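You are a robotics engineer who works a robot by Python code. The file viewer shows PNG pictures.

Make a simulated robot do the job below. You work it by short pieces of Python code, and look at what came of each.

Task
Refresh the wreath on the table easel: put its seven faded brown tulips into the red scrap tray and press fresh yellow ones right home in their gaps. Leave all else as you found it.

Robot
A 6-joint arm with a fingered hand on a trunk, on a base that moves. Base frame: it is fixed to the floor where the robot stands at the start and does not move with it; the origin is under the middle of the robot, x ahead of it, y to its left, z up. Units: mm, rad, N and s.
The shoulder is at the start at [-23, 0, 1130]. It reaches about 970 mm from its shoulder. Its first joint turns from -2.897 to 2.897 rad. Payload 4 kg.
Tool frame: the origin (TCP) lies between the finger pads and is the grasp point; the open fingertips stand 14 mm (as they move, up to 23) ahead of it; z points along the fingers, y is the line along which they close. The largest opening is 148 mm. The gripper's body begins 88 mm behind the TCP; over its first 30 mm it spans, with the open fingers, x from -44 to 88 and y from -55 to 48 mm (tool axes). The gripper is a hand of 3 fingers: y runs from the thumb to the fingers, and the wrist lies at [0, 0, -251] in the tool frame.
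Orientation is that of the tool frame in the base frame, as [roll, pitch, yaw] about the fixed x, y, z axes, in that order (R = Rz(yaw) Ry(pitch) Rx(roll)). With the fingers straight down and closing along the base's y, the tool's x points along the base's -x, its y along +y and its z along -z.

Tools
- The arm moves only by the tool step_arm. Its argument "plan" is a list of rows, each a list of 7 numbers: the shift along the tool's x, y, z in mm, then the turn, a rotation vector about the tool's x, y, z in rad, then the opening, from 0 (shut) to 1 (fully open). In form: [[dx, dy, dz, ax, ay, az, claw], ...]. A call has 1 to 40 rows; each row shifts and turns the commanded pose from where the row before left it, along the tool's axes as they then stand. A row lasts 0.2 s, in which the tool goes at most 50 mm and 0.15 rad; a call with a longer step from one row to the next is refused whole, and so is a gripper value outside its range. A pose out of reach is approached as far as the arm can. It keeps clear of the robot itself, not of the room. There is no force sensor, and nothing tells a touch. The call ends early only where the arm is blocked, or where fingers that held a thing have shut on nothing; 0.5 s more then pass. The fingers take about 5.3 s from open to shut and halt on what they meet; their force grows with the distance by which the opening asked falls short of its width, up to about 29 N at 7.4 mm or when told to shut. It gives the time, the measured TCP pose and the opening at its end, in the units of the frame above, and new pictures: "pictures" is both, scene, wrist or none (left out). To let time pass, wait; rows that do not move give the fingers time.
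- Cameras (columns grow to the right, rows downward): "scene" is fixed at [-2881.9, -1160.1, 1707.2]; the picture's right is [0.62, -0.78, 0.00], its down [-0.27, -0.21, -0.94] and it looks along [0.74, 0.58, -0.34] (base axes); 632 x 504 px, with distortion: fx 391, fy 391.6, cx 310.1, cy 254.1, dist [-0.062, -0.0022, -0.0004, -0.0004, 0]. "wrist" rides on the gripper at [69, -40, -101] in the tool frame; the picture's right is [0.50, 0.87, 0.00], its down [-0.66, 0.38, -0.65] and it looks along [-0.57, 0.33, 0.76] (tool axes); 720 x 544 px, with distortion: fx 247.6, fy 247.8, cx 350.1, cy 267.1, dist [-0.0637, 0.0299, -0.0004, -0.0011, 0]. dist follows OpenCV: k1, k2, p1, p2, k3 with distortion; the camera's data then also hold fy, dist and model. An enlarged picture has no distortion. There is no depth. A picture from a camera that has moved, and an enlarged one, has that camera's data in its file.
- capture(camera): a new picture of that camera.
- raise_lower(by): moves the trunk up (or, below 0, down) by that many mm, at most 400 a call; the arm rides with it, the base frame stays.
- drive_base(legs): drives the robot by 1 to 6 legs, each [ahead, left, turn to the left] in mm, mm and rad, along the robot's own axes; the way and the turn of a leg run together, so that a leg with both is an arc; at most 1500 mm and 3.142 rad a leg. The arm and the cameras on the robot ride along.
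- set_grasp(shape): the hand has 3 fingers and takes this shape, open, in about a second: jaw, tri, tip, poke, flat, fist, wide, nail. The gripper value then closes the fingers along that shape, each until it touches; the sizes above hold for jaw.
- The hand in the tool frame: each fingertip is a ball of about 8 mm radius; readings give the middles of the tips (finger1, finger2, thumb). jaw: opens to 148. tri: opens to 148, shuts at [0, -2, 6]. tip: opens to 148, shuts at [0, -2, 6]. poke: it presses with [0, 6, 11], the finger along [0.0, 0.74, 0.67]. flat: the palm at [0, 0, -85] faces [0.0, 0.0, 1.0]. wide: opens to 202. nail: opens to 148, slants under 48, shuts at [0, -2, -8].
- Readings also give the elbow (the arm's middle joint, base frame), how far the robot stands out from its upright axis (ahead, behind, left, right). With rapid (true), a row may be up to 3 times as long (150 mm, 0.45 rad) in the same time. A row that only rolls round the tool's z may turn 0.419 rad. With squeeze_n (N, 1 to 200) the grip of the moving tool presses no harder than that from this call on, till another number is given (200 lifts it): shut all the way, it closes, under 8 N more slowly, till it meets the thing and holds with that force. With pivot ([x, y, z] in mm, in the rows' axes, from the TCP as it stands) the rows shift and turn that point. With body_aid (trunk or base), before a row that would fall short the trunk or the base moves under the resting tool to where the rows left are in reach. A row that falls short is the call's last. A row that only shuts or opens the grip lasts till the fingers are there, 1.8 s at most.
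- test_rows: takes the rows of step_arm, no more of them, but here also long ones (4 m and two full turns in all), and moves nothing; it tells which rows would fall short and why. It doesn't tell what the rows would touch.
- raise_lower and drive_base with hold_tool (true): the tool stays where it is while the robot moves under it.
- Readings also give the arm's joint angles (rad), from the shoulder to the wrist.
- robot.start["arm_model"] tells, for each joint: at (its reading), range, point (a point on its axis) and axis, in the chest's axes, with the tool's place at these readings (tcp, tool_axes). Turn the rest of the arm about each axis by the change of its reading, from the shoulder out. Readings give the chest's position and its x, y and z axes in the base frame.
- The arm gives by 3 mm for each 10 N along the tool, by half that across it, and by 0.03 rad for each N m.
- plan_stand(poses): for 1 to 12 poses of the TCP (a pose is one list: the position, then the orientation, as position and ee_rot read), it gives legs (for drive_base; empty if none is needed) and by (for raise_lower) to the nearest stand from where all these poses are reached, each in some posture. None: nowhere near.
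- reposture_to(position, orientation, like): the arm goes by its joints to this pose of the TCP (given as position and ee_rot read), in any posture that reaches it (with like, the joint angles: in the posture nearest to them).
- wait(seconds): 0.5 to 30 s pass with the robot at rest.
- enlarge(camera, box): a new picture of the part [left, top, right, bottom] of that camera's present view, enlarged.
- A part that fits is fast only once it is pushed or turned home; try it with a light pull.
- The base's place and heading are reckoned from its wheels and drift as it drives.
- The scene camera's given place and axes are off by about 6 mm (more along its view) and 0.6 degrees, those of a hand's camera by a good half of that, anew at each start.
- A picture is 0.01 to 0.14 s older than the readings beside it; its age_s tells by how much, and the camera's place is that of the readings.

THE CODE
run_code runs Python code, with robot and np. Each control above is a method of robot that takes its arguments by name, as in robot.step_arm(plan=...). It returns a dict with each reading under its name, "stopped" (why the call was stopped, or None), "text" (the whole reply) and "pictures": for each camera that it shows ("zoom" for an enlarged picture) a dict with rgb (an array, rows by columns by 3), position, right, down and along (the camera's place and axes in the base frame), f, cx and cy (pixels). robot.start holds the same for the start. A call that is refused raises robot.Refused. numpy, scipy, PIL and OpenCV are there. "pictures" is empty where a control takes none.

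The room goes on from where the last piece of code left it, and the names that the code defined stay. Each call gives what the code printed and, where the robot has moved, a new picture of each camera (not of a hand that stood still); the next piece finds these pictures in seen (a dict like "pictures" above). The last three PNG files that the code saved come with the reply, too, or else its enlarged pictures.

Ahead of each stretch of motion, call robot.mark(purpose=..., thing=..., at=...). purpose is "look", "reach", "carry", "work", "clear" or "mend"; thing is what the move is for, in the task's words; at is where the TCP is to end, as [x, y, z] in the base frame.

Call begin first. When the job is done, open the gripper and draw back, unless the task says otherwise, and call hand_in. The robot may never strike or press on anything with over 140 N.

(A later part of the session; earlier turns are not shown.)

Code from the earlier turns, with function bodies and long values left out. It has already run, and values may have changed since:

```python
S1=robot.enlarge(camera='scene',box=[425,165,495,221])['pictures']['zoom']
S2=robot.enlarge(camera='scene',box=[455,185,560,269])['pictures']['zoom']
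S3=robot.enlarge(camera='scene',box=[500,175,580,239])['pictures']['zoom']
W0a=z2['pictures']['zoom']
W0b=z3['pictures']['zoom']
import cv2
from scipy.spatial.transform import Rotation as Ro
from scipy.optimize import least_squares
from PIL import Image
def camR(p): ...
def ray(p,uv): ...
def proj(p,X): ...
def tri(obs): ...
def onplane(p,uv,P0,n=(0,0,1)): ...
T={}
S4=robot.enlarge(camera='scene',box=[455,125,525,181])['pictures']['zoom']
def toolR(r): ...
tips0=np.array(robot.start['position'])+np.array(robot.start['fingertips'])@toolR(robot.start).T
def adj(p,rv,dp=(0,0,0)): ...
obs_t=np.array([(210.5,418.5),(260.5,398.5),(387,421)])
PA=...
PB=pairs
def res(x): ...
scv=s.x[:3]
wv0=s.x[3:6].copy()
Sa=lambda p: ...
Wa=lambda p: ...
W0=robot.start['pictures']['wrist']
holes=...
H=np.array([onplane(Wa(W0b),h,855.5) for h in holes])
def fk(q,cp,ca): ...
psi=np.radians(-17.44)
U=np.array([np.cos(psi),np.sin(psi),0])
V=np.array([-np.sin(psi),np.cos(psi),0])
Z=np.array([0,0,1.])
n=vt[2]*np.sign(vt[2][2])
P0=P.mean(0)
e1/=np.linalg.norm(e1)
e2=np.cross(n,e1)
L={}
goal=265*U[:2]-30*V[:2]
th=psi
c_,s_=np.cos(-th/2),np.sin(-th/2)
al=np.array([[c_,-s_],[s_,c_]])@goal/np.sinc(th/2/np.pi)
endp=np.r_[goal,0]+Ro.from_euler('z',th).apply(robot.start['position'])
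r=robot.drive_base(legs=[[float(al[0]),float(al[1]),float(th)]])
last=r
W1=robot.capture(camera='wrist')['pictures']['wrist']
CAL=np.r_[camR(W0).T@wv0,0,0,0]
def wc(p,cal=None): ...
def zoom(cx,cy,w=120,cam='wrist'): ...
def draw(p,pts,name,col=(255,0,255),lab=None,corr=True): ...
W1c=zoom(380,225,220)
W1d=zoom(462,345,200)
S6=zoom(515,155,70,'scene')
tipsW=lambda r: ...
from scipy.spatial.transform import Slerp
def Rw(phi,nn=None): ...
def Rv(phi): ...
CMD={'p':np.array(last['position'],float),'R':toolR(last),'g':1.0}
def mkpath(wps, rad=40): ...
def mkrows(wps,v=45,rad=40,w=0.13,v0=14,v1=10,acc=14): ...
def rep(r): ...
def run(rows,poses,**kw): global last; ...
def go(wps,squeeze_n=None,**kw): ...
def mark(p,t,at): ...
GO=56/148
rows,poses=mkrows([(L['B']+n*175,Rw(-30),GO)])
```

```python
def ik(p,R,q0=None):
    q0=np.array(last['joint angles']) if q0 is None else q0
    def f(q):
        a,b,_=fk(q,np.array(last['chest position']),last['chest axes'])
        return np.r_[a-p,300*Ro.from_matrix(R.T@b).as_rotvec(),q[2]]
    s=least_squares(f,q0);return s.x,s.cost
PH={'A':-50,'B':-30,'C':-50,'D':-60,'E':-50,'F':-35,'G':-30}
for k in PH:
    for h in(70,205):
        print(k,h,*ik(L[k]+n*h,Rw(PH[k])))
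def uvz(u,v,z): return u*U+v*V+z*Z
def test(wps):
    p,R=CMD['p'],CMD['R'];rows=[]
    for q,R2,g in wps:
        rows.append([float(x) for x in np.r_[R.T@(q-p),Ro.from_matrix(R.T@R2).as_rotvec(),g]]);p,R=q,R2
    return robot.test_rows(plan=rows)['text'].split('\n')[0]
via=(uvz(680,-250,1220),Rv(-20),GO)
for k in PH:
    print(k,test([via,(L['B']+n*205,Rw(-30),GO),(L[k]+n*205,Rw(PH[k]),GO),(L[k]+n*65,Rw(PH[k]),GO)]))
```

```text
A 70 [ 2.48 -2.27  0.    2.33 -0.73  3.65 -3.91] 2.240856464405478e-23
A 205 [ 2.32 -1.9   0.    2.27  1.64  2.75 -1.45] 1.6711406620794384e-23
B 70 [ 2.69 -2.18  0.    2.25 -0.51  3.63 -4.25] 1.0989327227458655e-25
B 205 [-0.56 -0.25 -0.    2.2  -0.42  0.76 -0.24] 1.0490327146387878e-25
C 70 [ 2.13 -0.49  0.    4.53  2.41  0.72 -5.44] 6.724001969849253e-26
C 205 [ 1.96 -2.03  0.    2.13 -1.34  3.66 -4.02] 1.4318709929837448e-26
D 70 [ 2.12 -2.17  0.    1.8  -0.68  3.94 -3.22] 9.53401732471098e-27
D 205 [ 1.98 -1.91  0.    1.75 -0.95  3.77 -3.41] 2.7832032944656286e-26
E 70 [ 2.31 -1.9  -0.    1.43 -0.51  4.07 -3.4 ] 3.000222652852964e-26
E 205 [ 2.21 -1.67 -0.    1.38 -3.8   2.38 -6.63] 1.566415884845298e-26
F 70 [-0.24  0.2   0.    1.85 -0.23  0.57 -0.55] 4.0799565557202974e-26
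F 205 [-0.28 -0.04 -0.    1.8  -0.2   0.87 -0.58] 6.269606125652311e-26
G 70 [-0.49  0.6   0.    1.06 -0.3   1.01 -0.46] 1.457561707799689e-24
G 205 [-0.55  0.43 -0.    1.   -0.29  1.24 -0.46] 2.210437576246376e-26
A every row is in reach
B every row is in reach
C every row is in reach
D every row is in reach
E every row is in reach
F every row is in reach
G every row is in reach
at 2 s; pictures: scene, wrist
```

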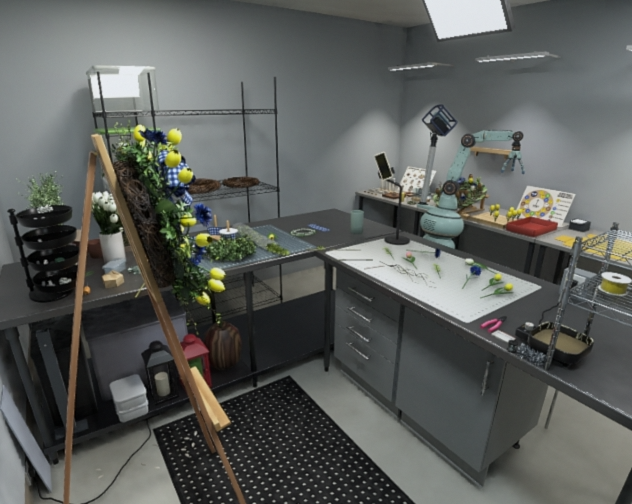

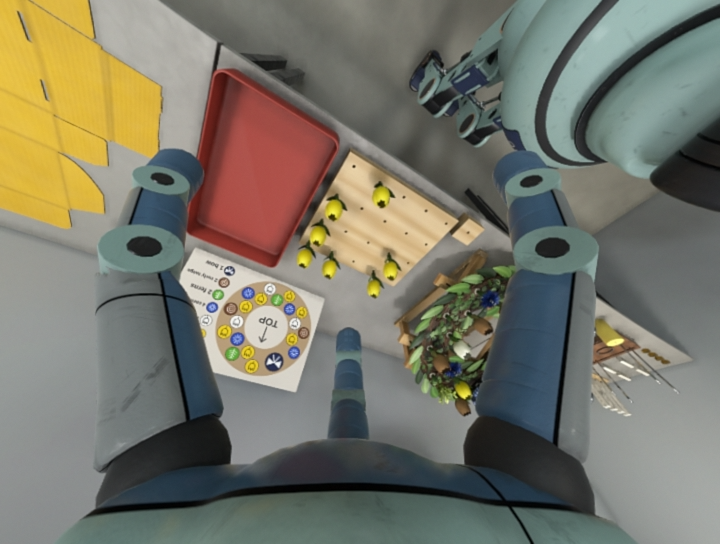

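```python
for k in PH:
    for h in(70,205):
        print(k,h,ik(L[k]+n*h,Rw(PH[k]),np.array([-.6,0,0,2,-.5,.8,-.2]))[0])
wps=[(uvz(700,-300,1260),Ro.from_rotvec(-V*0.2).as_matrix()@Rv(-20),GO),(L['F']+n*165,Rw(PH['F']),GO)]
rows,poses=mkrows(wps,rad=120);t=robot.test_rows(plan=rows)['text'];print(len(rows),t)
if t.startswith('every'):
    mark('reach','faded brown tulip',L['F']+n*75)
    run(rows,poses);print(last['text'])
    W2=robot.capture(camera='wrist')['pictures']['wrist']
    W2a=zoom(*proj(wc(W2),L['F']+n*40),160)
    draw(W2a,[L['F'],L['F']+65*n],'a.png')
```

```text
A 70 [-0.66  0.09 -0.    2.33 -0.9   0.42  0.75]
A 205 [-0.82 -0.23 -0.    2.27 -0.57  0.79  0.47]
B 70 [-0.45  0.07 -0.    2.25 -0.64  0.39 -0.05]
B 205 [-0.56 -0.25  0.    2.2  -0.42  0.76 -0.24]
C 70 [-1.01  0.29 -0.    2.18 -0.95  0.58  1.11]
C 205 [-1.18  0.02 -0.    2.13 -0.67  0.89  0.9 ]
D 70 [-1.02  0.45  0.    1.8  -0.74  0.73  1.03]
D 205 [-1.16  0.24 -0.    1.75 -0.61  1.    0.94]
E 70 [-0.83  0.54 -0.    1.43 -0.54  0.86  0.43]
E 205 [-0.93  0.36  0.    1.38 -0.49  1.11  0.4 ]
F 70 [-0.24  0.2   0.    1.85 -0.23  0.57 -0.55]
F 205 [-0.28 -0.04 -0.    1.8  -0.2   0.87 -0.58]
G 70 [-0.49  0.6  -0.    1.06 -0.3   1.01 -0.46]
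G 205 [-0.55  0.43 -0.    1.   -0.29  1.24 -0.46]
16 every row is in reach
fingertips at the last pose, as now bent (base frame): [[733.0, -77.0, 1149.0], [810.0, -187.0, 1197.0], [679.0, -208.0, 1144.0]]
t 5.9 pos [739.0, -156.5, 1169.3] err(tool) [-1.19  0.9  -1.76] mrad [ 1. -3.  4.] w 56.3 tips [[31.5, 18.0, 5.5], [-31.0, 17.9, 6.2], [0.2, -35.5, 6.4]] stopped None
time_s: 5.9
position: [739.0, -156.5, 1169.3]
ee_rot: [2.89, 0.343, 2.174]
gripper_width: 56.3
shape: jaw
fingertips: [[31.5, 18.0, 5.5], [-31.0, 17.9, 6.2], [0.2, -35.5, 6.4]]
joint angles: [-0.269, 0.023, 0.0, 1.815, -0.206, 0.782, -0.572]
elbow: [306.7, -116.9, 1494.4]
joints allow a turn about the tool's z of: [3.491, -2.443]
trunk travel left (down, up): [-279.0, 38.0]
robot x, y, heading: [237.2, -106.5, -0.304]
stands out: [546.0, 275.0, 361.0, 260.0]
chest position: [188.4, -91.9, 1134.1]
chest axes: [[0.9467, -0.2954, -0.1282], [0.2979, 0.9546, 0.0], [0.1224, -0.0382, 0.9917]]
at 6 s; pictures: scene, wrist, a.png
```

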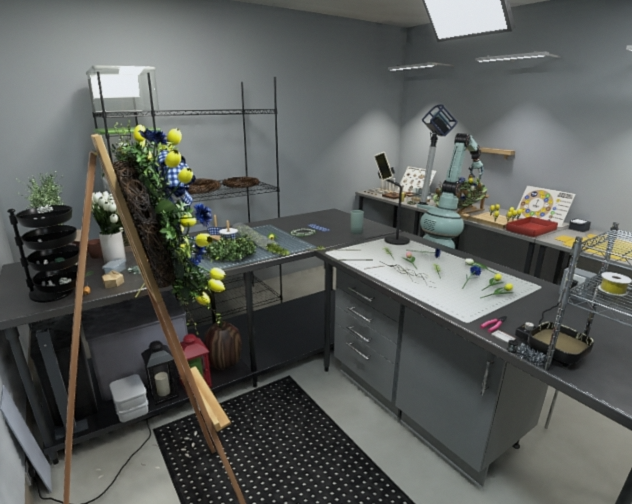

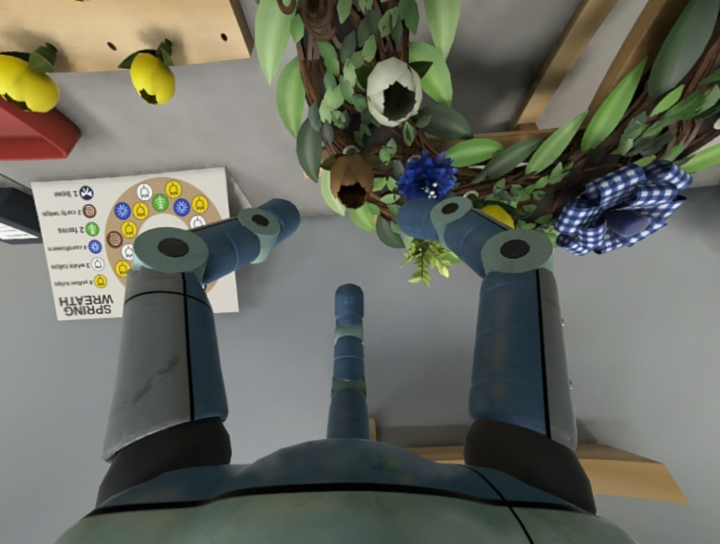

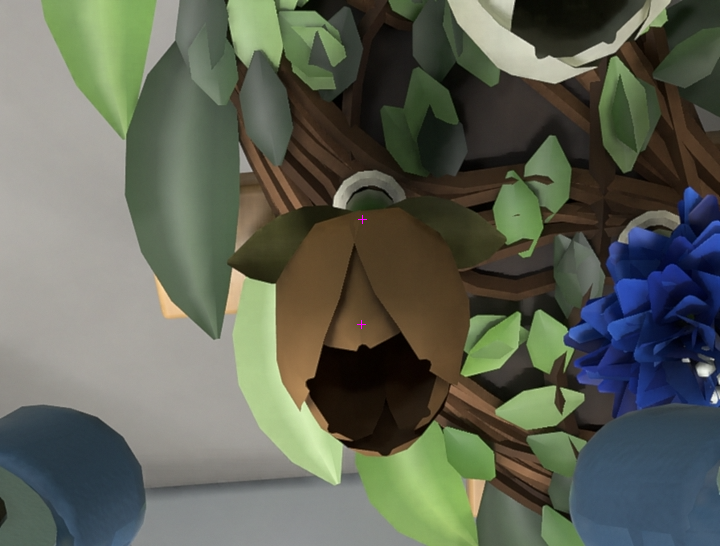

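```python
R2=last
tw=tipsW(last)
W2t=zoom(350,250,240);draw(W2t,list(tw)+[last['position']],'a.png')
W2h=zoom(150,60,220);draw(W2h,list(H),'b.png')
W2w=zoom(400,110,240);draw(W2w,[L[k] for k in L]+[L['wr']+65*n],'c.png',lab=list(L)+['h'])
W2c=zoom(140,240,240)
draw(W2t,list(tw)+[last['position']],'a.png')
```

```text
at 6 s; pictures: b.png, c.png, a.png
```

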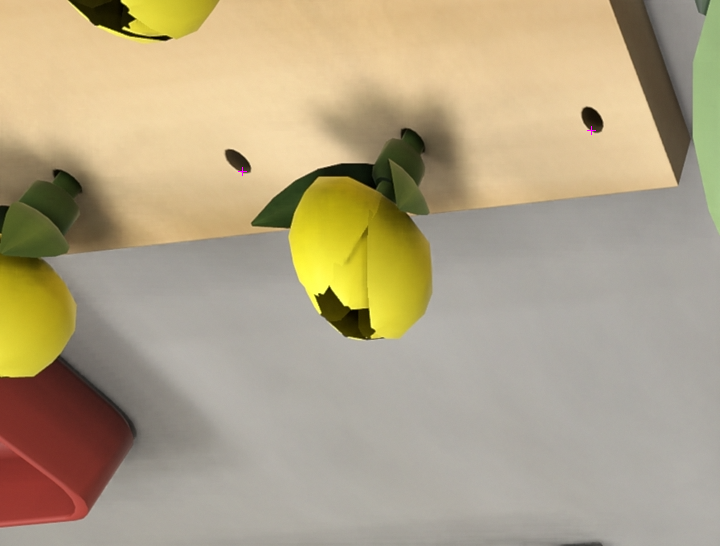

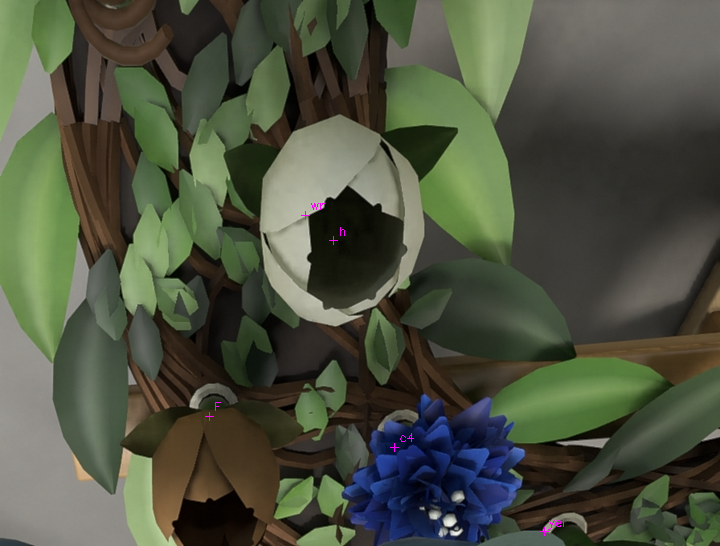

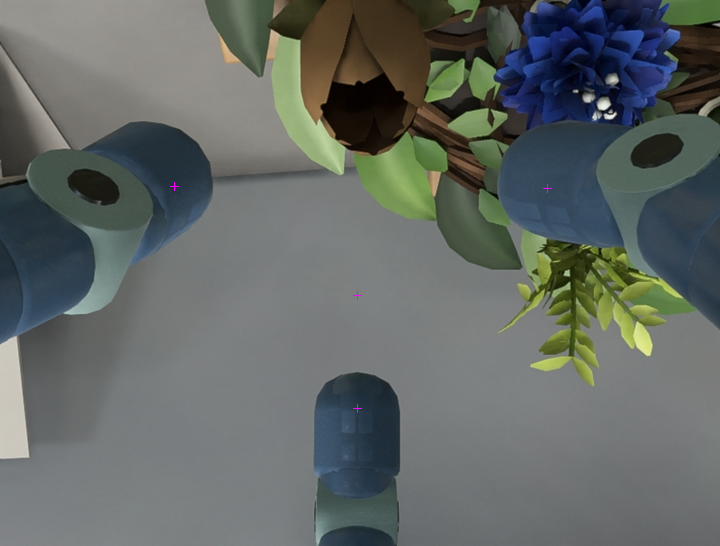

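```python
OBS={} # name -> list of (kind,pic,uv,sigma)
def ob(kind,p,d,sg=1.0):
    for k,uv in d.items(): OBS.setdefault(k,[]).append((kind,p,np.array(uv,float),sg))
def blob(p,uv,r=9):
    g=p['rgb'].astype(float).mean(2);u,v=int(round(uv[0])),int(round(uv[1]));a=g[v-r:v+r+1,u-r:u+r+1]
    w=np.clip((np.percentile(a,80)*.75-a)/(np.percentile(a,80)*.25),0,1);yy,xx=np.mgrid[-r:r+1,-r:r+1]
    return (u+(w*xx).sum()/w.sum(),v+(w*yy).sum()/w.sum())
hn=['h00','h02','h03','h04','h21','h12','h13','h14','h22','h24','h32','h34']
ob('w0',W0b,{k:blob(W0b,h,7) for k,h in zip(hn,holes)},.6)
h1=[(272,88),(433,187),(504,231),(570,272),(247,298),(371,266),(440,303),(504,339),(318,334),(446,399),(271,394)]
ob('w',W1c,{k:blob(W1c,h,8) for k,h in zip(hn,h1)},.6)
ob('w',W2h,{'h32':blob(W2h,(237,161),20),'h34':blob(W2h,(592,120),20),'bc3':(677,185)},1)
ob('w',W1c,{'bc3':(400,473),'cube':(642.5,300)});ob('w0',W0b,{'bc3':(405,472),'cube':(624,371)})
for S,W,PP in((S1,W0a,PA),(S2,W0b,PB)):
    for k,(a,b) in PP.items():
        ob('s',S,{k:a},1.5)
        if k!='cube': ob('w0',W,{k:b},2.)
ob('w',W1c,{'y1':(359,187),'y2':(207,230),'y3':(158,313),'y4':(114,385),'y5':(193,418),'y6':(388,423),'y7':(335,481)},2)
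ob('w',W1d,{'brF':(282,333),'brF_s':(238,277),'wh_r':(353,285),'twig_s':(296,164),'corn_s':(407,80),'yel':(362,429),'brG':(361,491),'brB':(428,202),'brB_s':(372,156)},2)
ob('s',S1,{'brB':(367,246),'brB_s':(374,302)},1.5)
ob('w',W2a,{'brF':(372,330),'brF_s':(369,203)},3)
ob('w',W2w,{'wh_r':(342,221)},3);ob('w',W2h,{'y7':(360,258)},3)
TIPOBS=[(W2t,tw[0],(541.5,None)),(W2t,tw[2],(168.5,None)),(W2t,tw[1],(357,409))]
def drift(p,d):
    R=Ro.from_euler('z',d[2]).as_matrix();q=adj(p,[0,0,d[2]]);c=np.array([240,-100,0]);q['position']=R@(np.array(p['position'])-c)+c+[d[0],d[1],0];return q
def cam(kind,p,x):
    if kind=='w': return wc(p,x[:6])
    if kind=='w0': return drift(wc(p,x[:6]),x[9:12])
    return drift(adj(p,x[6:9],x[12:15]),x[9:12])
def wtri(cs):
    X=tri([(c,uv) for c,uv,sg in cs])[0];A=np.zeros((3,3));b=np.zeros(3)
    for c,uv,sg in cs:
        o,d=ray(c,uv);w=1/((sg*np.linalg.norm(X-o)/c['f'])**2+.3**2);M=w*(np.eye(3)-np.outer(d,d));A+=M;b+=M@o
    X=np.linalg.solve(A,b);r=[]
    for c,uv,sg in cs:
        o,d=ray(c,uv);r+=list(np.cross(X-o,d)/np.sqrt((sg*np.linalg.norm(X-o)/c['f'])**2+.3**2))
    return X,r
XB=np.r_[CAL,scv,0,0,0,0,0,0];PT={}
def ba(verbose=True):
    global XB,CAL
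    def f(x):
        r=[];cache={}
        def cc(kind,p):
            if id(p) not in cache: cache[id(p)]=cam(kind,p,x)
            return cache[id(p)]
        for k,o in OBS.items():
            if len(o)<2: continue
            X,e=wtri([(cc(kd,p),uv,sg) for kd,p,uv,sg in o]);r+=e;PT[k]=(X,np.abs(e).max())
        for p,X,uv in TIPOBS:
            q=proj(wc(p,x[:6]),X);r+=[(q[i]-uv[i])/(p['f']/130*.6) for i in(0,1) if uv[i] is not None]
        r+=list((proj(adj(S4,x[6:9],x[12:15]),tips0)-obs_t).ravel()/1.5)
        return np.r_[r,x[:3]/.005,x[3:6]/2.5,x[6:9]/.01,x[9:11]/4,x[11]/.006,x[12:15]/6]
    s=least_squares(f,XB,x_scale=[.003]*3+[1]*3+[.003]*3+[1,1,.003,3,3,3],loss='soft_l1',max_nfev=15);XB=s.x;CAL=XB[:6].copy();f(XB)
    sd=np.sqrt(np.diag(np.linalg.inv(s.jac.T@s.jac)))
    print('cal',CAL[:3]*1000,CAL[3:],'sd',sd[:3]*1000,sd[3:6],'drift',XB[9:11],XB[11]*1000,'cost',s.cost)
    if verbose:
        for k in PT: print(k,PT[k][0],round(PT[k][1],1))
ba()
```

```text
cal [ 2.91  4.89 -4.38] [ 1.07 -0.48  1.33] sd [2.46 1.79 2.5 ] [0.53 0.8  1.43] drift [-4.71  0.1 ] -0.18625250293286547 cost 14.01530388416656
h00 [ 415.47 -486.4   856.48] 0.1
h02 [ 457.16 -357.07  855.59] 0.1
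h03 [ 477.94 -292.35  855.38] 0.1
h04 [ 498.87 -227.49  854.74] 0.1
h21 [ 579.37 -467.56  855.12] 0.2
h12 [ 528.78 -380.    855.  ] 0.0
h13 [ 549.52 -315.17  854.8 ] 0.1
h14 [ 570.63 -250.27  854.26] 0.0
h22 [ 600.44 -402.77  854.48] 0.1
h24 [ 642.24 -273.12  853.75] 0.0
h32 [ 671.69 -425.74  854.38] 0.3
h34 [ 713.76 -296.02  853.61] 0.1
bc3 [ 740.6  -281.31  853.96] 0.7
cube [ 510.74 -157.32  853.68] 0.7
wh_b [586.57  16.01 972.08] 0.4
wh_b_s [609.61  10.69 911.28] 0.4
brA [633.56 -21.69 997.24] 0.4
corn_s [635.8  -88.51 932.69] 0.8
brC [619.68 118.5  970.78] 0.0
brC_s [644.7  114.01 909.94] 0.5
brD [696.8  188.6  993.81] 0.0
wh_l [ 750.61  156.31 1020.71] 0.2
brE [ 821.38  145.18 1051.42] 0.1
brE_s [846.86 139.19 992.19] 0.6
brF [ 779.4  -166.85 1076.17] 1.1
brF_s [ 800.39 -174.02 1017.08] 0.4
wh_r [ 739.05 -118.94 1052.05] 0.7
twig_s [ 705.43 -158.61  972.87] 0.4
yel [ 865.71  -59.17 1098.5 ] 0.5
brG [ 924.68  -34.47 1122.47] 0.4
y1 [ 440.83 -424.66  923.48] 0.3
y2 [ 491.28 -512.12  924.22] 0.4
y3 [ 562.66 -534.29  924.37] 0.5
y4 [ 635.53 -556.65  922.82] 0.5
y5 [ 655.61 -493.    923.19] 0.4
y6 [ 625.43 -341.27  923.86] 0.3
y7 [ 696.82 -363.25  923.17] 0.6
y1b [ 436.52 -422.3   855.33] 0.5
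y6b [ 621.39 -338.34  855.36] 0.0
bc [ 484.66 -200.44  854.53] 0.4
bc2 [ 388.96 -497.95  855.89] 0.3
brB [ 672.97  -85.86 1020.17] 0.0
brB_s [697.67 -92.55 959.54] 0.4
at 6 s; pictures: none, as the robot has not moved
```

```python
def sync():
    CMD['p']=np.array(last['position'],float);CMD['R']=toolR(last)
OBS['brF_s'][-1]=('w',W2a,np.array([369.5,209]),3)
sync()
hF=np.array([779,-166.8,1076.])
mark('reach','faded brown tulip',hF+6*n)
go([(hF+50*n,Rw(PH['F']),GO),(hF+6*n,Rw(PH['F']),GO)],v=[30,18],rad=20,v1=6)
R3=last
W3=robot.capture(camera='wrist')['pictures']['wrist']
W3a=zoom(350,245,220);draw(W3a,list(tipsW(last))+[hF,hF-63*n],'a.png')
S7=zoom(478,188,60,'scene');draw(Sa(S7),[],'b.png',corr=False)
```

```text
t 7.3 pos [775.4, -166.6, 1081.8] err(tool) [ 0.16 -1.21 -0.72] mrad [-2.  1. -4.] w 56.1 tips [[31.0, 18.1, 6.0], [-31.0, 17.9, 6.2], [0.2, -35.5, 6.4]] stopped None
at 7 s; pictures: scene, wrist, a.png, b.png
```

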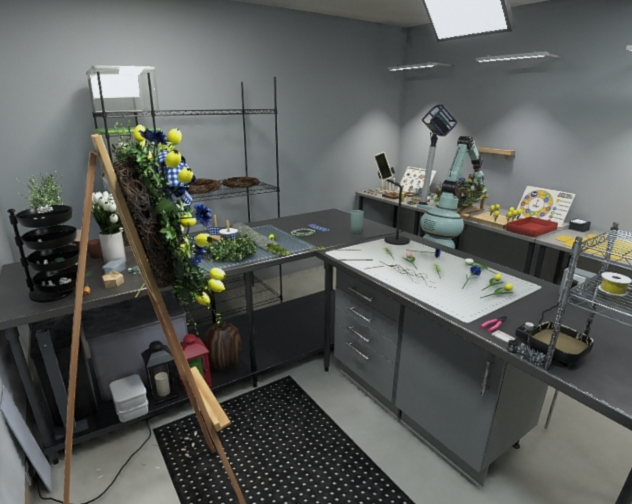

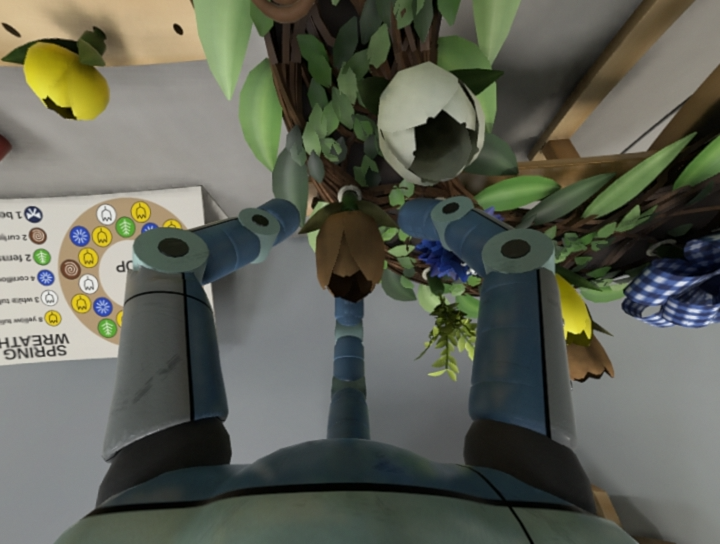

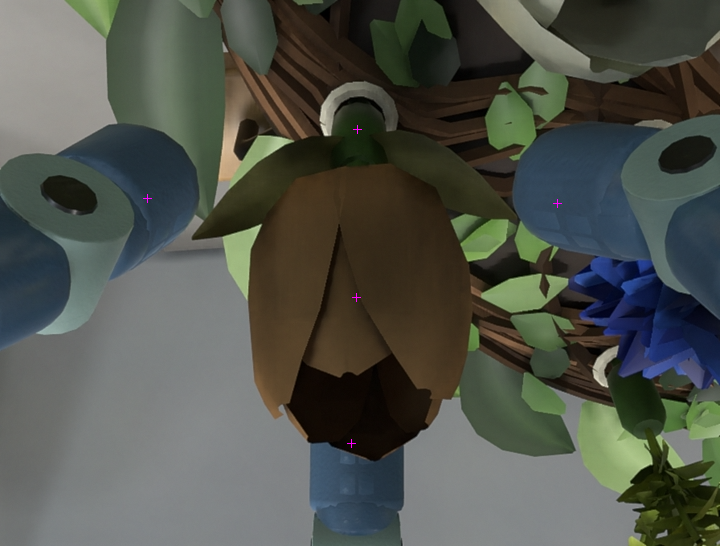

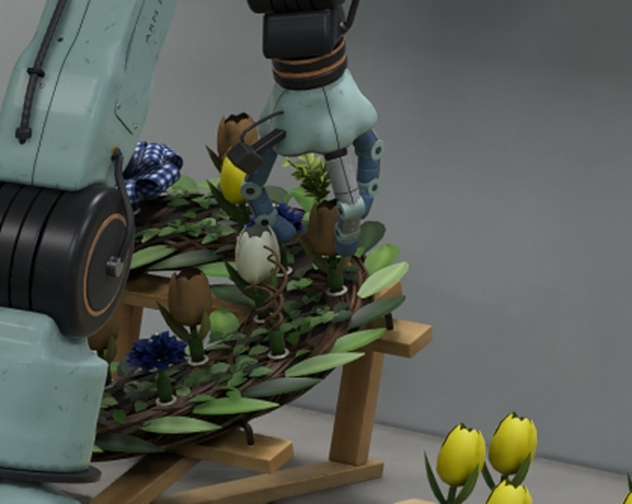

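```python
Rt=toolR(last);pt=np.array(last['position'])
for uv,off in(((260,218),9),((174,248),11)):
    print('thumb joint',Rt.T@(onplane(wc(W3),uv,pt+Rt[:,0]*off,Rt[:,0])-pt))
W3h=zoom(110,60,220);W3w=zoom(430,120,240);W3c=zoom(110,270,220)
def grip(g,sq=None,k=1):
    rows=[[0,0,0,0,0,0,float(g)]]*k
    return run(rows,[(CMD['p'],CMD['R'],g)],**({'squeeze_n':sq} if sq else {}))
def circ(r):
    t=np.array(r['fingertips']);A=np.c_[2*t[:,:2],np.ones(3)];s=np.linalg.solve(A,(t[:,:2]**2).sum(1))
    c=np.r_[s[:2],t[:,2].mean()];return c,np.sqrt(s[2]+s[0]**2+s[1]**2),np.array(r['position'])+toolR(r)@c
grip(0,15);print(circ(last));GR={'F':last}
W4a=zoom(350,245,220);draw(W4a,list(tipsW(last))+[hF,hF-63*n],'a.png')
```

```text
thumb joint [  9.   -44.98 -12.41]
thumb joint [ 11.   -60.43 -45.46]
t 8.8 pos [776.3, -167.2, 1081.0] err(tool) [-0.53 -1.1   0.43] mrad [-2.  1. -4.] w 39.5 tips [[18.6, 12.2, 3.3], [-17.7, 12.0, 4.4], [0.4, -23.9, 3.9]] stopped None
(array([ 0.52, -1.32,  3.87]), np.float64(22.575654292561712), array([ 776.54, -168.1 , 1076.98]))
at 9 s; pictures: scene, wrist, a.png
```

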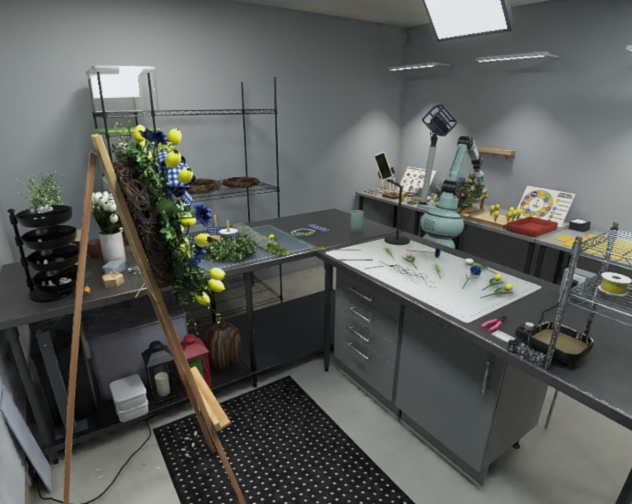

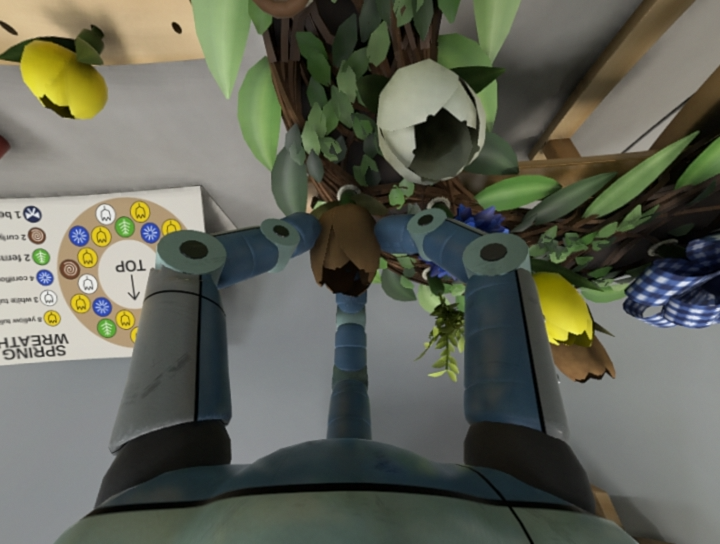

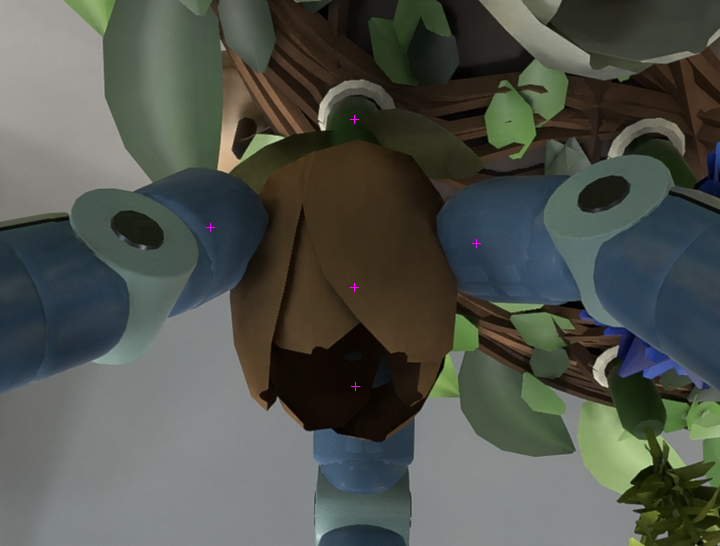

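```python
p0=CMD['p'].copy()
mark('work','faded brown tulip',p0+55*n)
go([(p0+12*n,CMD['R'],0),(p0+55*n,CMD['R'],0)],v=[4,14],v0=3,rad=0)
print(circ(last));R5=last
W5a=zoom(350,225,220);draw(W5a,[hF-63*n],'a.png')
S8=zoom(478,184,50,'scene');draw(Sa(S8),[],'b.png',corr=False)
W5b=zoom(350,175,100);draw(W5b,[hF-63*n],'c.png')
```

```text
t 10.7 pos [755.1, -158.3, 1131.3] err(tool) [0.92 0.38 0.17] mrad [-2.  1. -4.] w 36.9 tips [[18.9, 11.5, 2.8], [-17.6, 11.1, 4.5], [0.2, -25.0, 5.3]] stopped None
(array([ 0.8 , -2.27,  4.2 ]), np.float64(22.74143786053782), array([ 754.62, -159.61, 1126.67]))
at 11 s; pictures: scene, wrist, a.png, b.png, c.png
```

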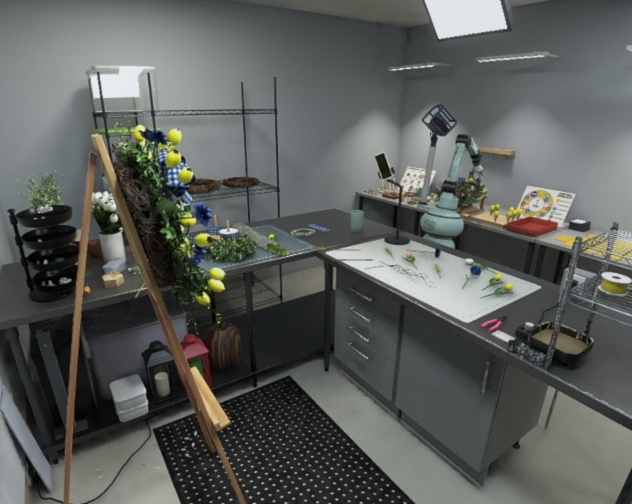

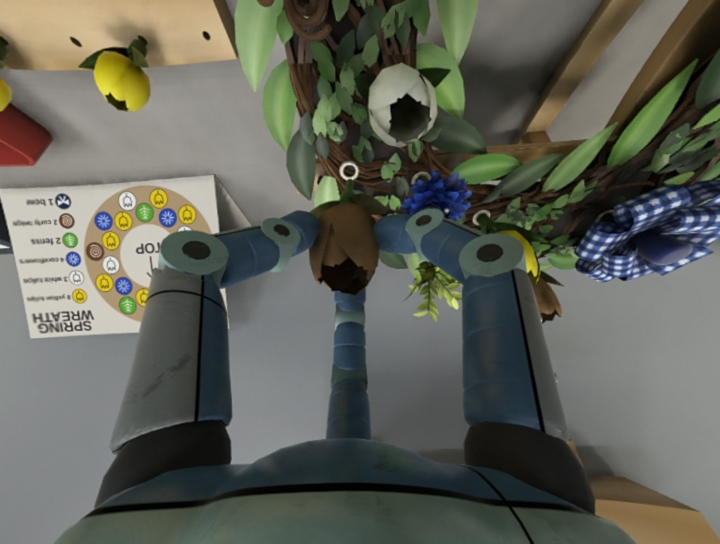

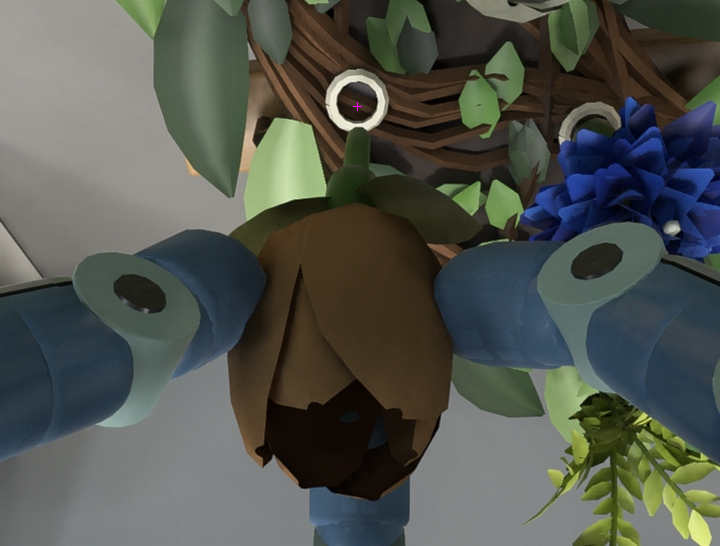

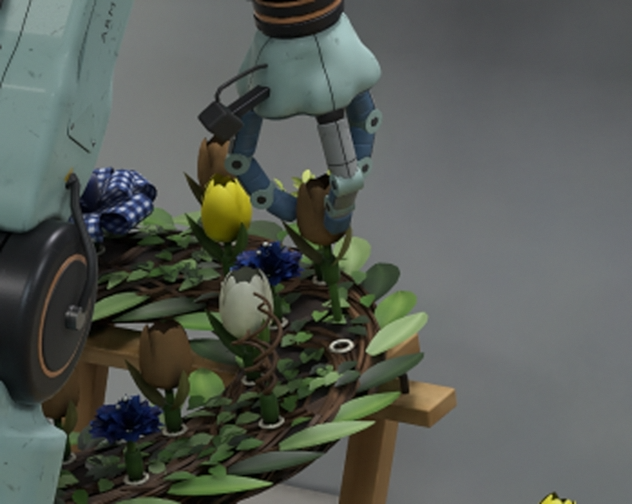

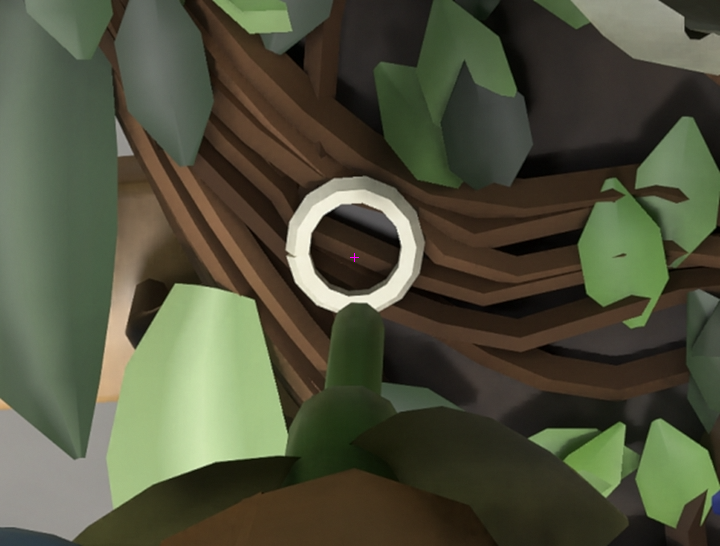

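```python
Sa=lambda p:cam('s',p,XB)
ob('w',W5b,{'brF_s':(355.5,246)},1.5);ob('s',S8,{'brF_s':(342,346)},1)
ob('w',W3a,{'brF_s':(359,120)},2)
W5h=zoom(130,60,220);W5c=zoom(110,255,220);W5w=zoom(450,150,240)
for p in (W3h,W5h):
    for k in('h32','h34'):
        uv=proj(wc(p),PT[k][0])
        if 25<uv[0]<695 and 25<uv[1]<520:
            b=blob(p,blob(p,uv,22),22);print(k,uv,b);ob('w',p,{k:b},1)
ba(False);print(PT['brF_s'])
Xr,e=tri([(Sa(S8),(342,346)),(wc(W5b),(355.5,246))]);print(Xr,e)
Xt,e=tri([(Sa(S8),(338,321)),(wc(W5b),(359,312))]);print(Xt,e,'above ring',(Xt-Xr)@n,'tool',toolR(last).T@(Xt-last['position']))
c=PT['bc3'][0];o,d=ray(wc(W2h),(691,140));t=((c-o)[:2]@d[:2])/(d[:2]@d[:2]);print('table',o+t*d)
for uv in[(218,69),(338,139),(275,264),(186,229)]:
    X=onplane(wc(W1),uv,878);print('tray',X@U,X@V)
for uv in[(191,249),(324,297)]:
    X=onplane(wc(W1),uv,822);print('card',X@U,X@V)
X,e=tri([(Sa(S3),(212,98)),(wc(W1),(297,391))]);print('card top',X@U,X@V,X[2],e)
```

```text
h32 [ 91.69 143.59] (np.float64(92.10445630402344), np.float64(144.62564357633522))
h34 [562.18  94.25] (np.float64(562.4238442047932), np.float64(94.06228574748707))
h32 [194.7  150.46] (np.float64(194.9651499777351), np.float64(155.28278595779162))
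h34 [593.9 108.9] (np.float64(593.8947478188328), np.float64(113.30296499704544))
cal [ 2.77  4.87 -3.18] [ 1.07 -0.49  1.22] sd [2.02 1.63 2.32] [0.51 0.75 1.37] drift [-4.46  0.21] 0.17268413712504976 cost 17.483196311044427
(array([ 803.02, -174.04, 1016.87]), np.float64(1.1482864535361885))
[ 803.47 -174.29 1016.9 ] [0.12886185777450468, 0.12886185777447262]
[ 795.34 -171.16 1036.55] [0.0652289636156039, 0.06522896361558342] above ring 21.4894061201718 tool [ -0.03  -0.29 103.74]
table [ 741.29 -280.75  819.31]
tray 511.8220179905861 -619.3394455278053
tray 506.6221100513509 -396.02514393473746
tray 867.6540101984662 -394.524106627801
tray 871.6540097115625 -624.1567583864176
card 989.5488538139535 -622.8197187064397
card 975.3794791807293 -196.88499393691455
card top 1123.9678999663315 -192.32431458191203 1082.5477056444988 [1.4127476360236557, 1.4127476360232305]
at 11 s; pictures: 055_zoom.png, 056_zoom.png, 057_zoom.png
```

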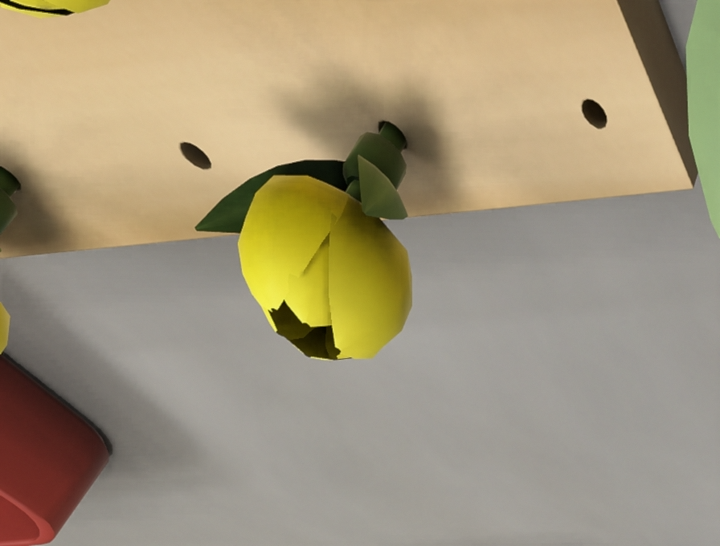

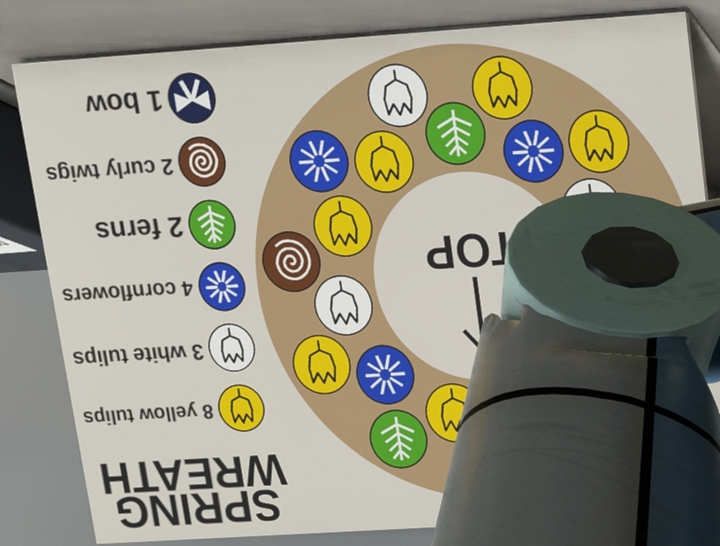

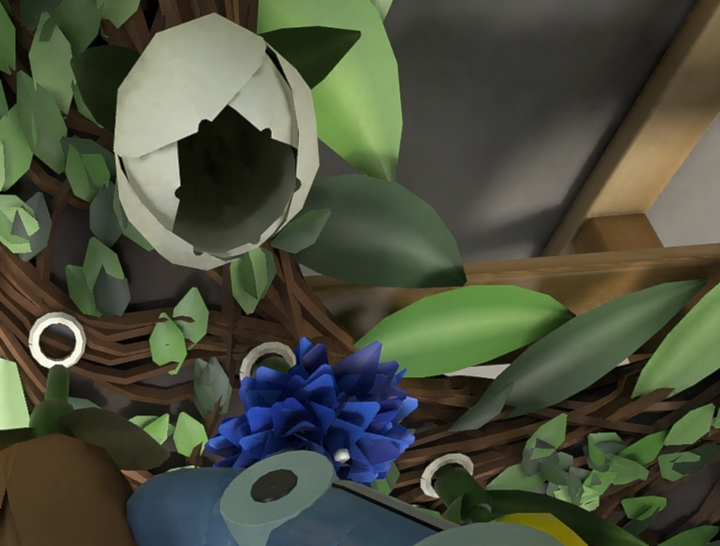

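```python
tl=np.radians(36);nT=-np.sin(tl)*U+np.cos(tl)*Z;RT=Rw(-30,nT)
DROP=[uvz(u,v,829)+104*nT for u,v in[(832,-574),(832,-532),(832,-490),(832,-448),(678,-566),(678,-510),(678,-454)]]
for d in DROP: print(ik(d,RT,np.array([.8,.8,0,1.2,1,.8,-2.]))[0])
d=DROP[0]
wps=[(PT['brF_s'][0]+n*180,CMD['R'],0),(uvz(d@U,-440,1085),RT,0),(d+Z*80,RT,0),(d,RT,0)]
rows,poses=mkrows(wps,rad=[30,100,60],v=[30,45,45,30]);t=robot.test_rows(plan=rows)['text'];print(len(rows),t)
```

```text
[ 0.96  1.03 -0.    1.01  0.88  0.82 -2.53]
[ 0.92  0.93 -0.    1.23  0.97  0.72 -2.63]
[ 0.87  0.84  0.    1.4   1.06  0.65 -2.72]
[ 0.83  0.77 -0.    1.55  1.16  0.58 -2.81]
[ 1.16  0.84  0.    1.48  1.07  0.8  -2.98]
[ 1.12  0.73  0.    1.7   1.19  0.73 -3.11]
[ 1.07  0.64  0.    1.89  1.34  0.67 -3.25]
21 every row is in reach
fingertips at the last pose, as now bent (base frame): [[563.0, -759.0, 904.0], [583.0, -784.0, 920.0], [551.0, -797.0, 901.0]]
at 11 s; pictures: scene, wrist
```

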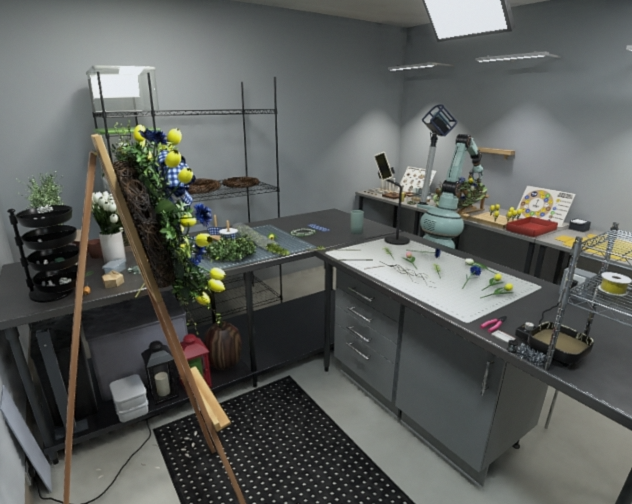

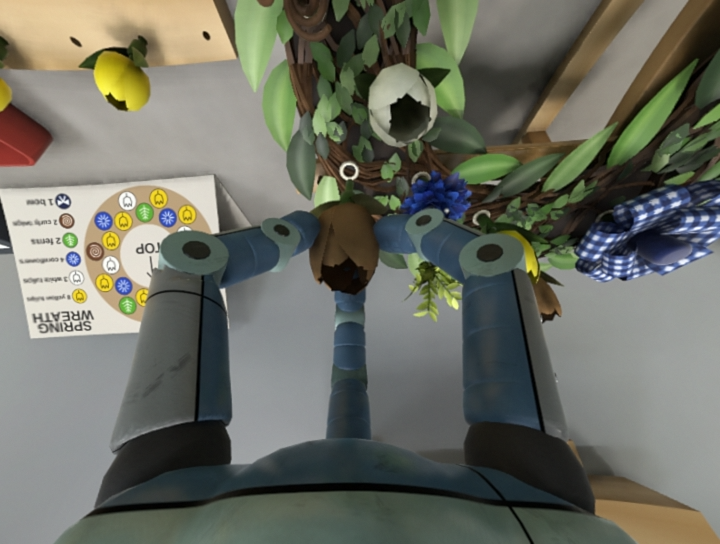

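```python
mark('carry','faded brown tulip',d)
run(rows,poses)
S9=zoom(528,220,60,'scene');draw(Sa(S9),[],'a.png',corr=False)
mark('clear','faded brown tulip',d)
grip(GO)
R6=last
W6=robot.capture(camera='wrist')['pictures']['wrist']
W6a=zoom(560,120,320);draw(W6a,[PT[k][0] for k in PT if k[0] in 'hy'],'c.png')
S10=zoom(528,220,60,'scene');draw(Sa(S9),[],'a.png',corr=False);draw(Sa(S10),[],'b.png',corr=False)
```

```text
t 15.2 pos [565.5, -777.8, 912.2] err(tool) [-0.04  1.67  1.79] mrad [-3.  5. -1.] w 36.9 tips [[18.9, 11.5, 2.8], [-16.6, 10.3, 4.8], [0.2, -25.0, 5.3]] stopped None
t 16.2 pos [565.7, -777.8, 912.5] err(tool) [-0.29  1.89  1.66] mrad [-1.  5. -1.] w 55.8 tips [[29.4, 16.4, 5.5], [-30.8, 18.1, 6.1], [-0.8, -36.0, 5.4]] stopped None
at 17 s; pictures: scene, wrist, c.png, a.png, b.png
```

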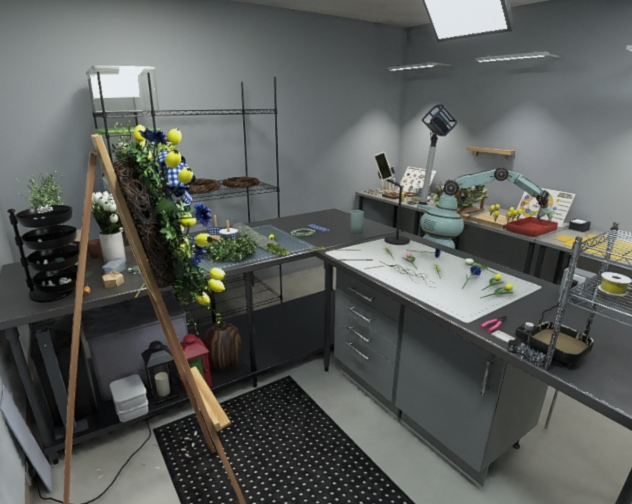

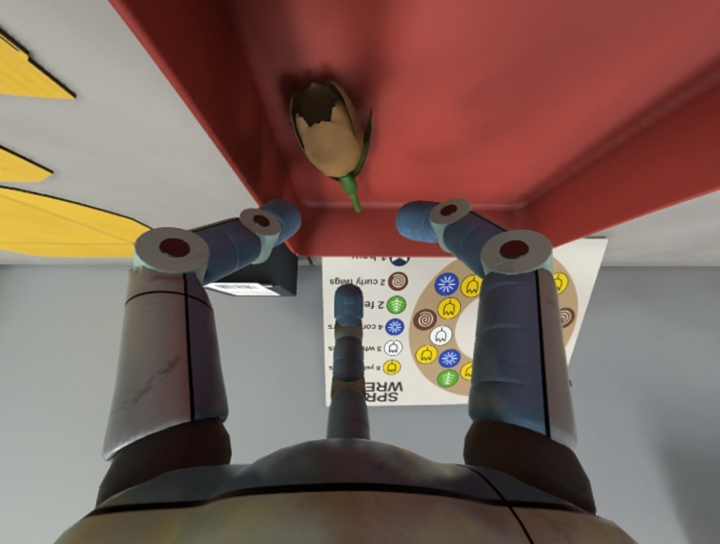

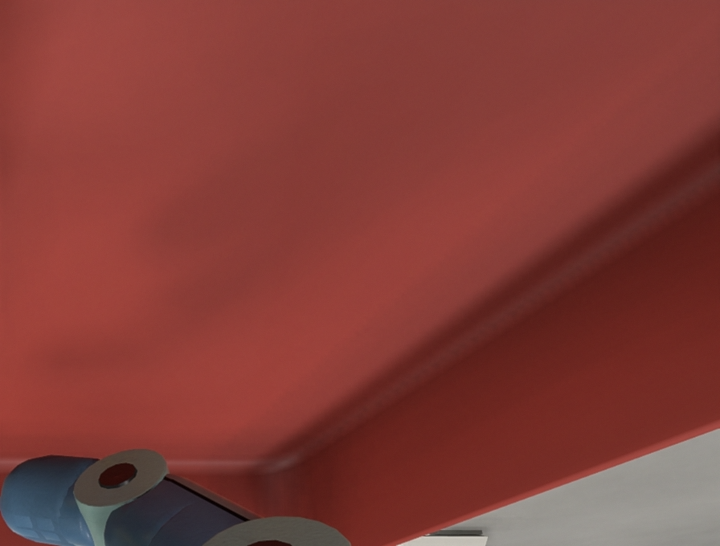

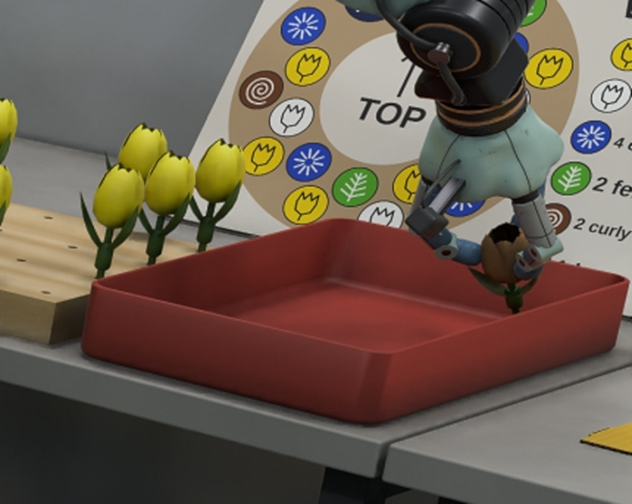

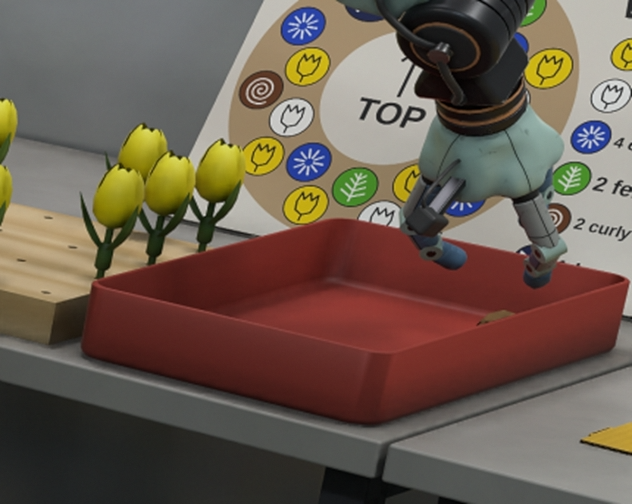

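```python
HD={'A':PT['brA'][0],'B':PT['brB'][0],'C':PT['brC'][0],'D':PT['brD'][0],'E':PT['brE'][0],'G':PT['brG'][0]}
SK={k:L[k]+[-2,1.5,0] for k in L}
for k in HD: SK[k]=HD[k]-65*n
SK['F']=PT['brF_s'][0]
for k,j in(('wb','wh_b'),('wl','wh_l'),('wr','wh_r'),('yel','yel')): SK[k]=PT[j][0]-65*n
SK['c4']=onplane(wc(W5a),(590,130),SK['F'],n);SK['f2']=onplane(wc(W3a),(622,366),SK['F'],n)
SK['c3']=onplane(cam('w0',W0a,XB),(421,398),SK['F'],n)
for k in SK: print(k,SK[k],np.array([(SK[k]-P0)@e1,(SK[k]-P0)@e2,(SK[k]-P0)@n]))
FR={k:PT[k][0].copy() for k in['y%d'%i for i in range(1,8)]}
EMPTY={'F'}
def obst(skip=()):
    S=[]
    tul=[(10,6),(25,6),(52,15),(60,17.5),(68,17.5),(77,15)]
    for k,X in SK.items():
        if k in EMPTY or k in skip: continue
        pr={'c':[(15,6),(35,8),(48,23)],'f':[(15,6),(45,24),(65,24)],'t':[(15,6),(45,16),(65,16),(88,16)],'b':[(25,52)]}.get(k[0],tul)
        S+=[(k,X+n*h,r) for h,r in pr]
    for k,X in FR.items():
        if k in EMPTY or k in skip: continue
        S+=[(k,X+Z*(h-65),r) for h,r in tul]
    return S
def handS(w,held):
    S=[];a=w/2+8
    for t in([.866,.5,0],[-.866,.5,0],[0,-1,0]):
        t=np.array(t);J=[(a,6,8.5),(a+10,-12.4,10.5),(60.4+(a-36)*.4,-45.5,13),(45,-90,14)]
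        for i in range(3):
            for s_ in(0,.33,.66):
                j=np.array(J[i])*(1-s_)+np.array(J[i+1])*s_;S.append(np.r_[t*j[0]+Z*j[1],j[2]])
    S+=[np.array([69,-40,-105,28]),np.array([0,0,-120,55])]
    if held: S+=[np.array([0,0,z,r]) for z,r in((6,18),(25,15),(45,6),(60,6),(75,4),(88,4),(100,4))]
    return np.array(S)
def clear(poses,held=False,skip=(),w=56,start=True):
    O=obst(skip);OC=np.array([o[1] for o in O]);OR=np.array([o[2] for o in O]);Hs=handS(30 if held else w,held);best=(1e9,)
    ps=([(CMD['p'],CMD['R'],0)] if start else [poses[0]])+list(poses)
    for i in range(len(ps)-1):
        for s_ in np.linspace(0,1,6):
            p=ps[i][0]*(1-s_)+ps[i+1][0]*s_;R=ps[i][1]*(1-s_)+ps[i+1][1]*s_
            D=np.linalg.norm((p+Hs[:,:3]@R.T)[:,None]-OC[None],axis=2)-Hs[:,3:]-OR[None]
            if D.min()<best[0]: best=(round(float(D.min()),1),O[D.min(0).argmin()][0],i)
    return best
print(list(range(-90,31,10)))
for k in 'ABCDEFG':
    print(k,[round(clear([(SK[k]+n*71,Rw(ph),0)],skip=[k],start=False)[0]) for ph in range(-90,31,10)])
```

```text
A [659.88 -29.22 937.67] [ 16.42 -49.64   1.95]
B [699.27 -93.38 960.64] [65.58 11.78 -0.38]
C [646.05 111.09 911.25] [-113.07 -111.36    0.63]
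D [723.43 181.33 934.24] [-203.49  -54.14    0.21]
E [848.52 138.05 991.74] [-200.24   90.13   -1.39]
F [ 803.02 -174.04 1016.87] [110.92 147.33   0.53]
G [ 952.32  -41.63 1062.72] [-60.57 259.2    0.68]
wb [612.8    8.47 912.55] [  -5.2  -111.3     2.04]
wl [777.42 149.08 961.09] [-189.16   12.72   -0.31]
wr [ 764.52 -126.91  992.76] [77.71 90.94 -0.63]
yel [ 892.93  -66.48 1038.8 ] [-18.86 204.66  -1.11]
c1 [631.46 -90.88 932.85] [ 83.79 -59.24   0.96]
c2 [704.15 116.56 935.65] [-135.92  -52.38    0.96]
c3 [ 905.99  156.28 1015.88] [-235.06  144.92    0.53]
c4 [ 834.94 -115.06 1022.46] [ 45.04 161.03   0.53]
t1 [ 703.77 -159.03  972.96] [126.77  38.92   0.96]
t2 [811.82 196.57 970.7 ] [-244.86   33.39    0.96]
f1 [701.05  66.07 941.19] [-86.88 -38.82   0.96]
f2 [ 894.3  -129.45 1049.74] [ 40.72 227.79   0.53]
bow [ 943.69   60.62 1045.45] [-155.38  216.3     0.96]
[-90, -80, -70, -60, -50, -40, -30, -20, -10, 0, 10, 20, 30]
A [2, 9, 8, 9, 14, 14, 10, 7, 3, -3, -5, -3, 2]
B [-9, -4, 4, 11, 10, 8, 9, 8, 5, 2, -5, -10, -9]
C [14, 13, 7, 3, 2, 3, 5, 2, 0, 1, 4, 8, 14]
D [12, 17, 10, 4, -1, -2, 1, 6, 5, 4, 5, 7, 12]
E [7, 6, 8, 14, 20, 12, 4, -2, -6, -4, 2, 4, 7]
F [7, 5, 4, 6, 9, 13, 9, 2, -3, -5, -2, 3, 7]
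G [17, 10, 4, 0, -1, 2, 7, 14, 21, 27, 31, 24, 17]
at 17 s; pictures: none, as the robot has not moved
```

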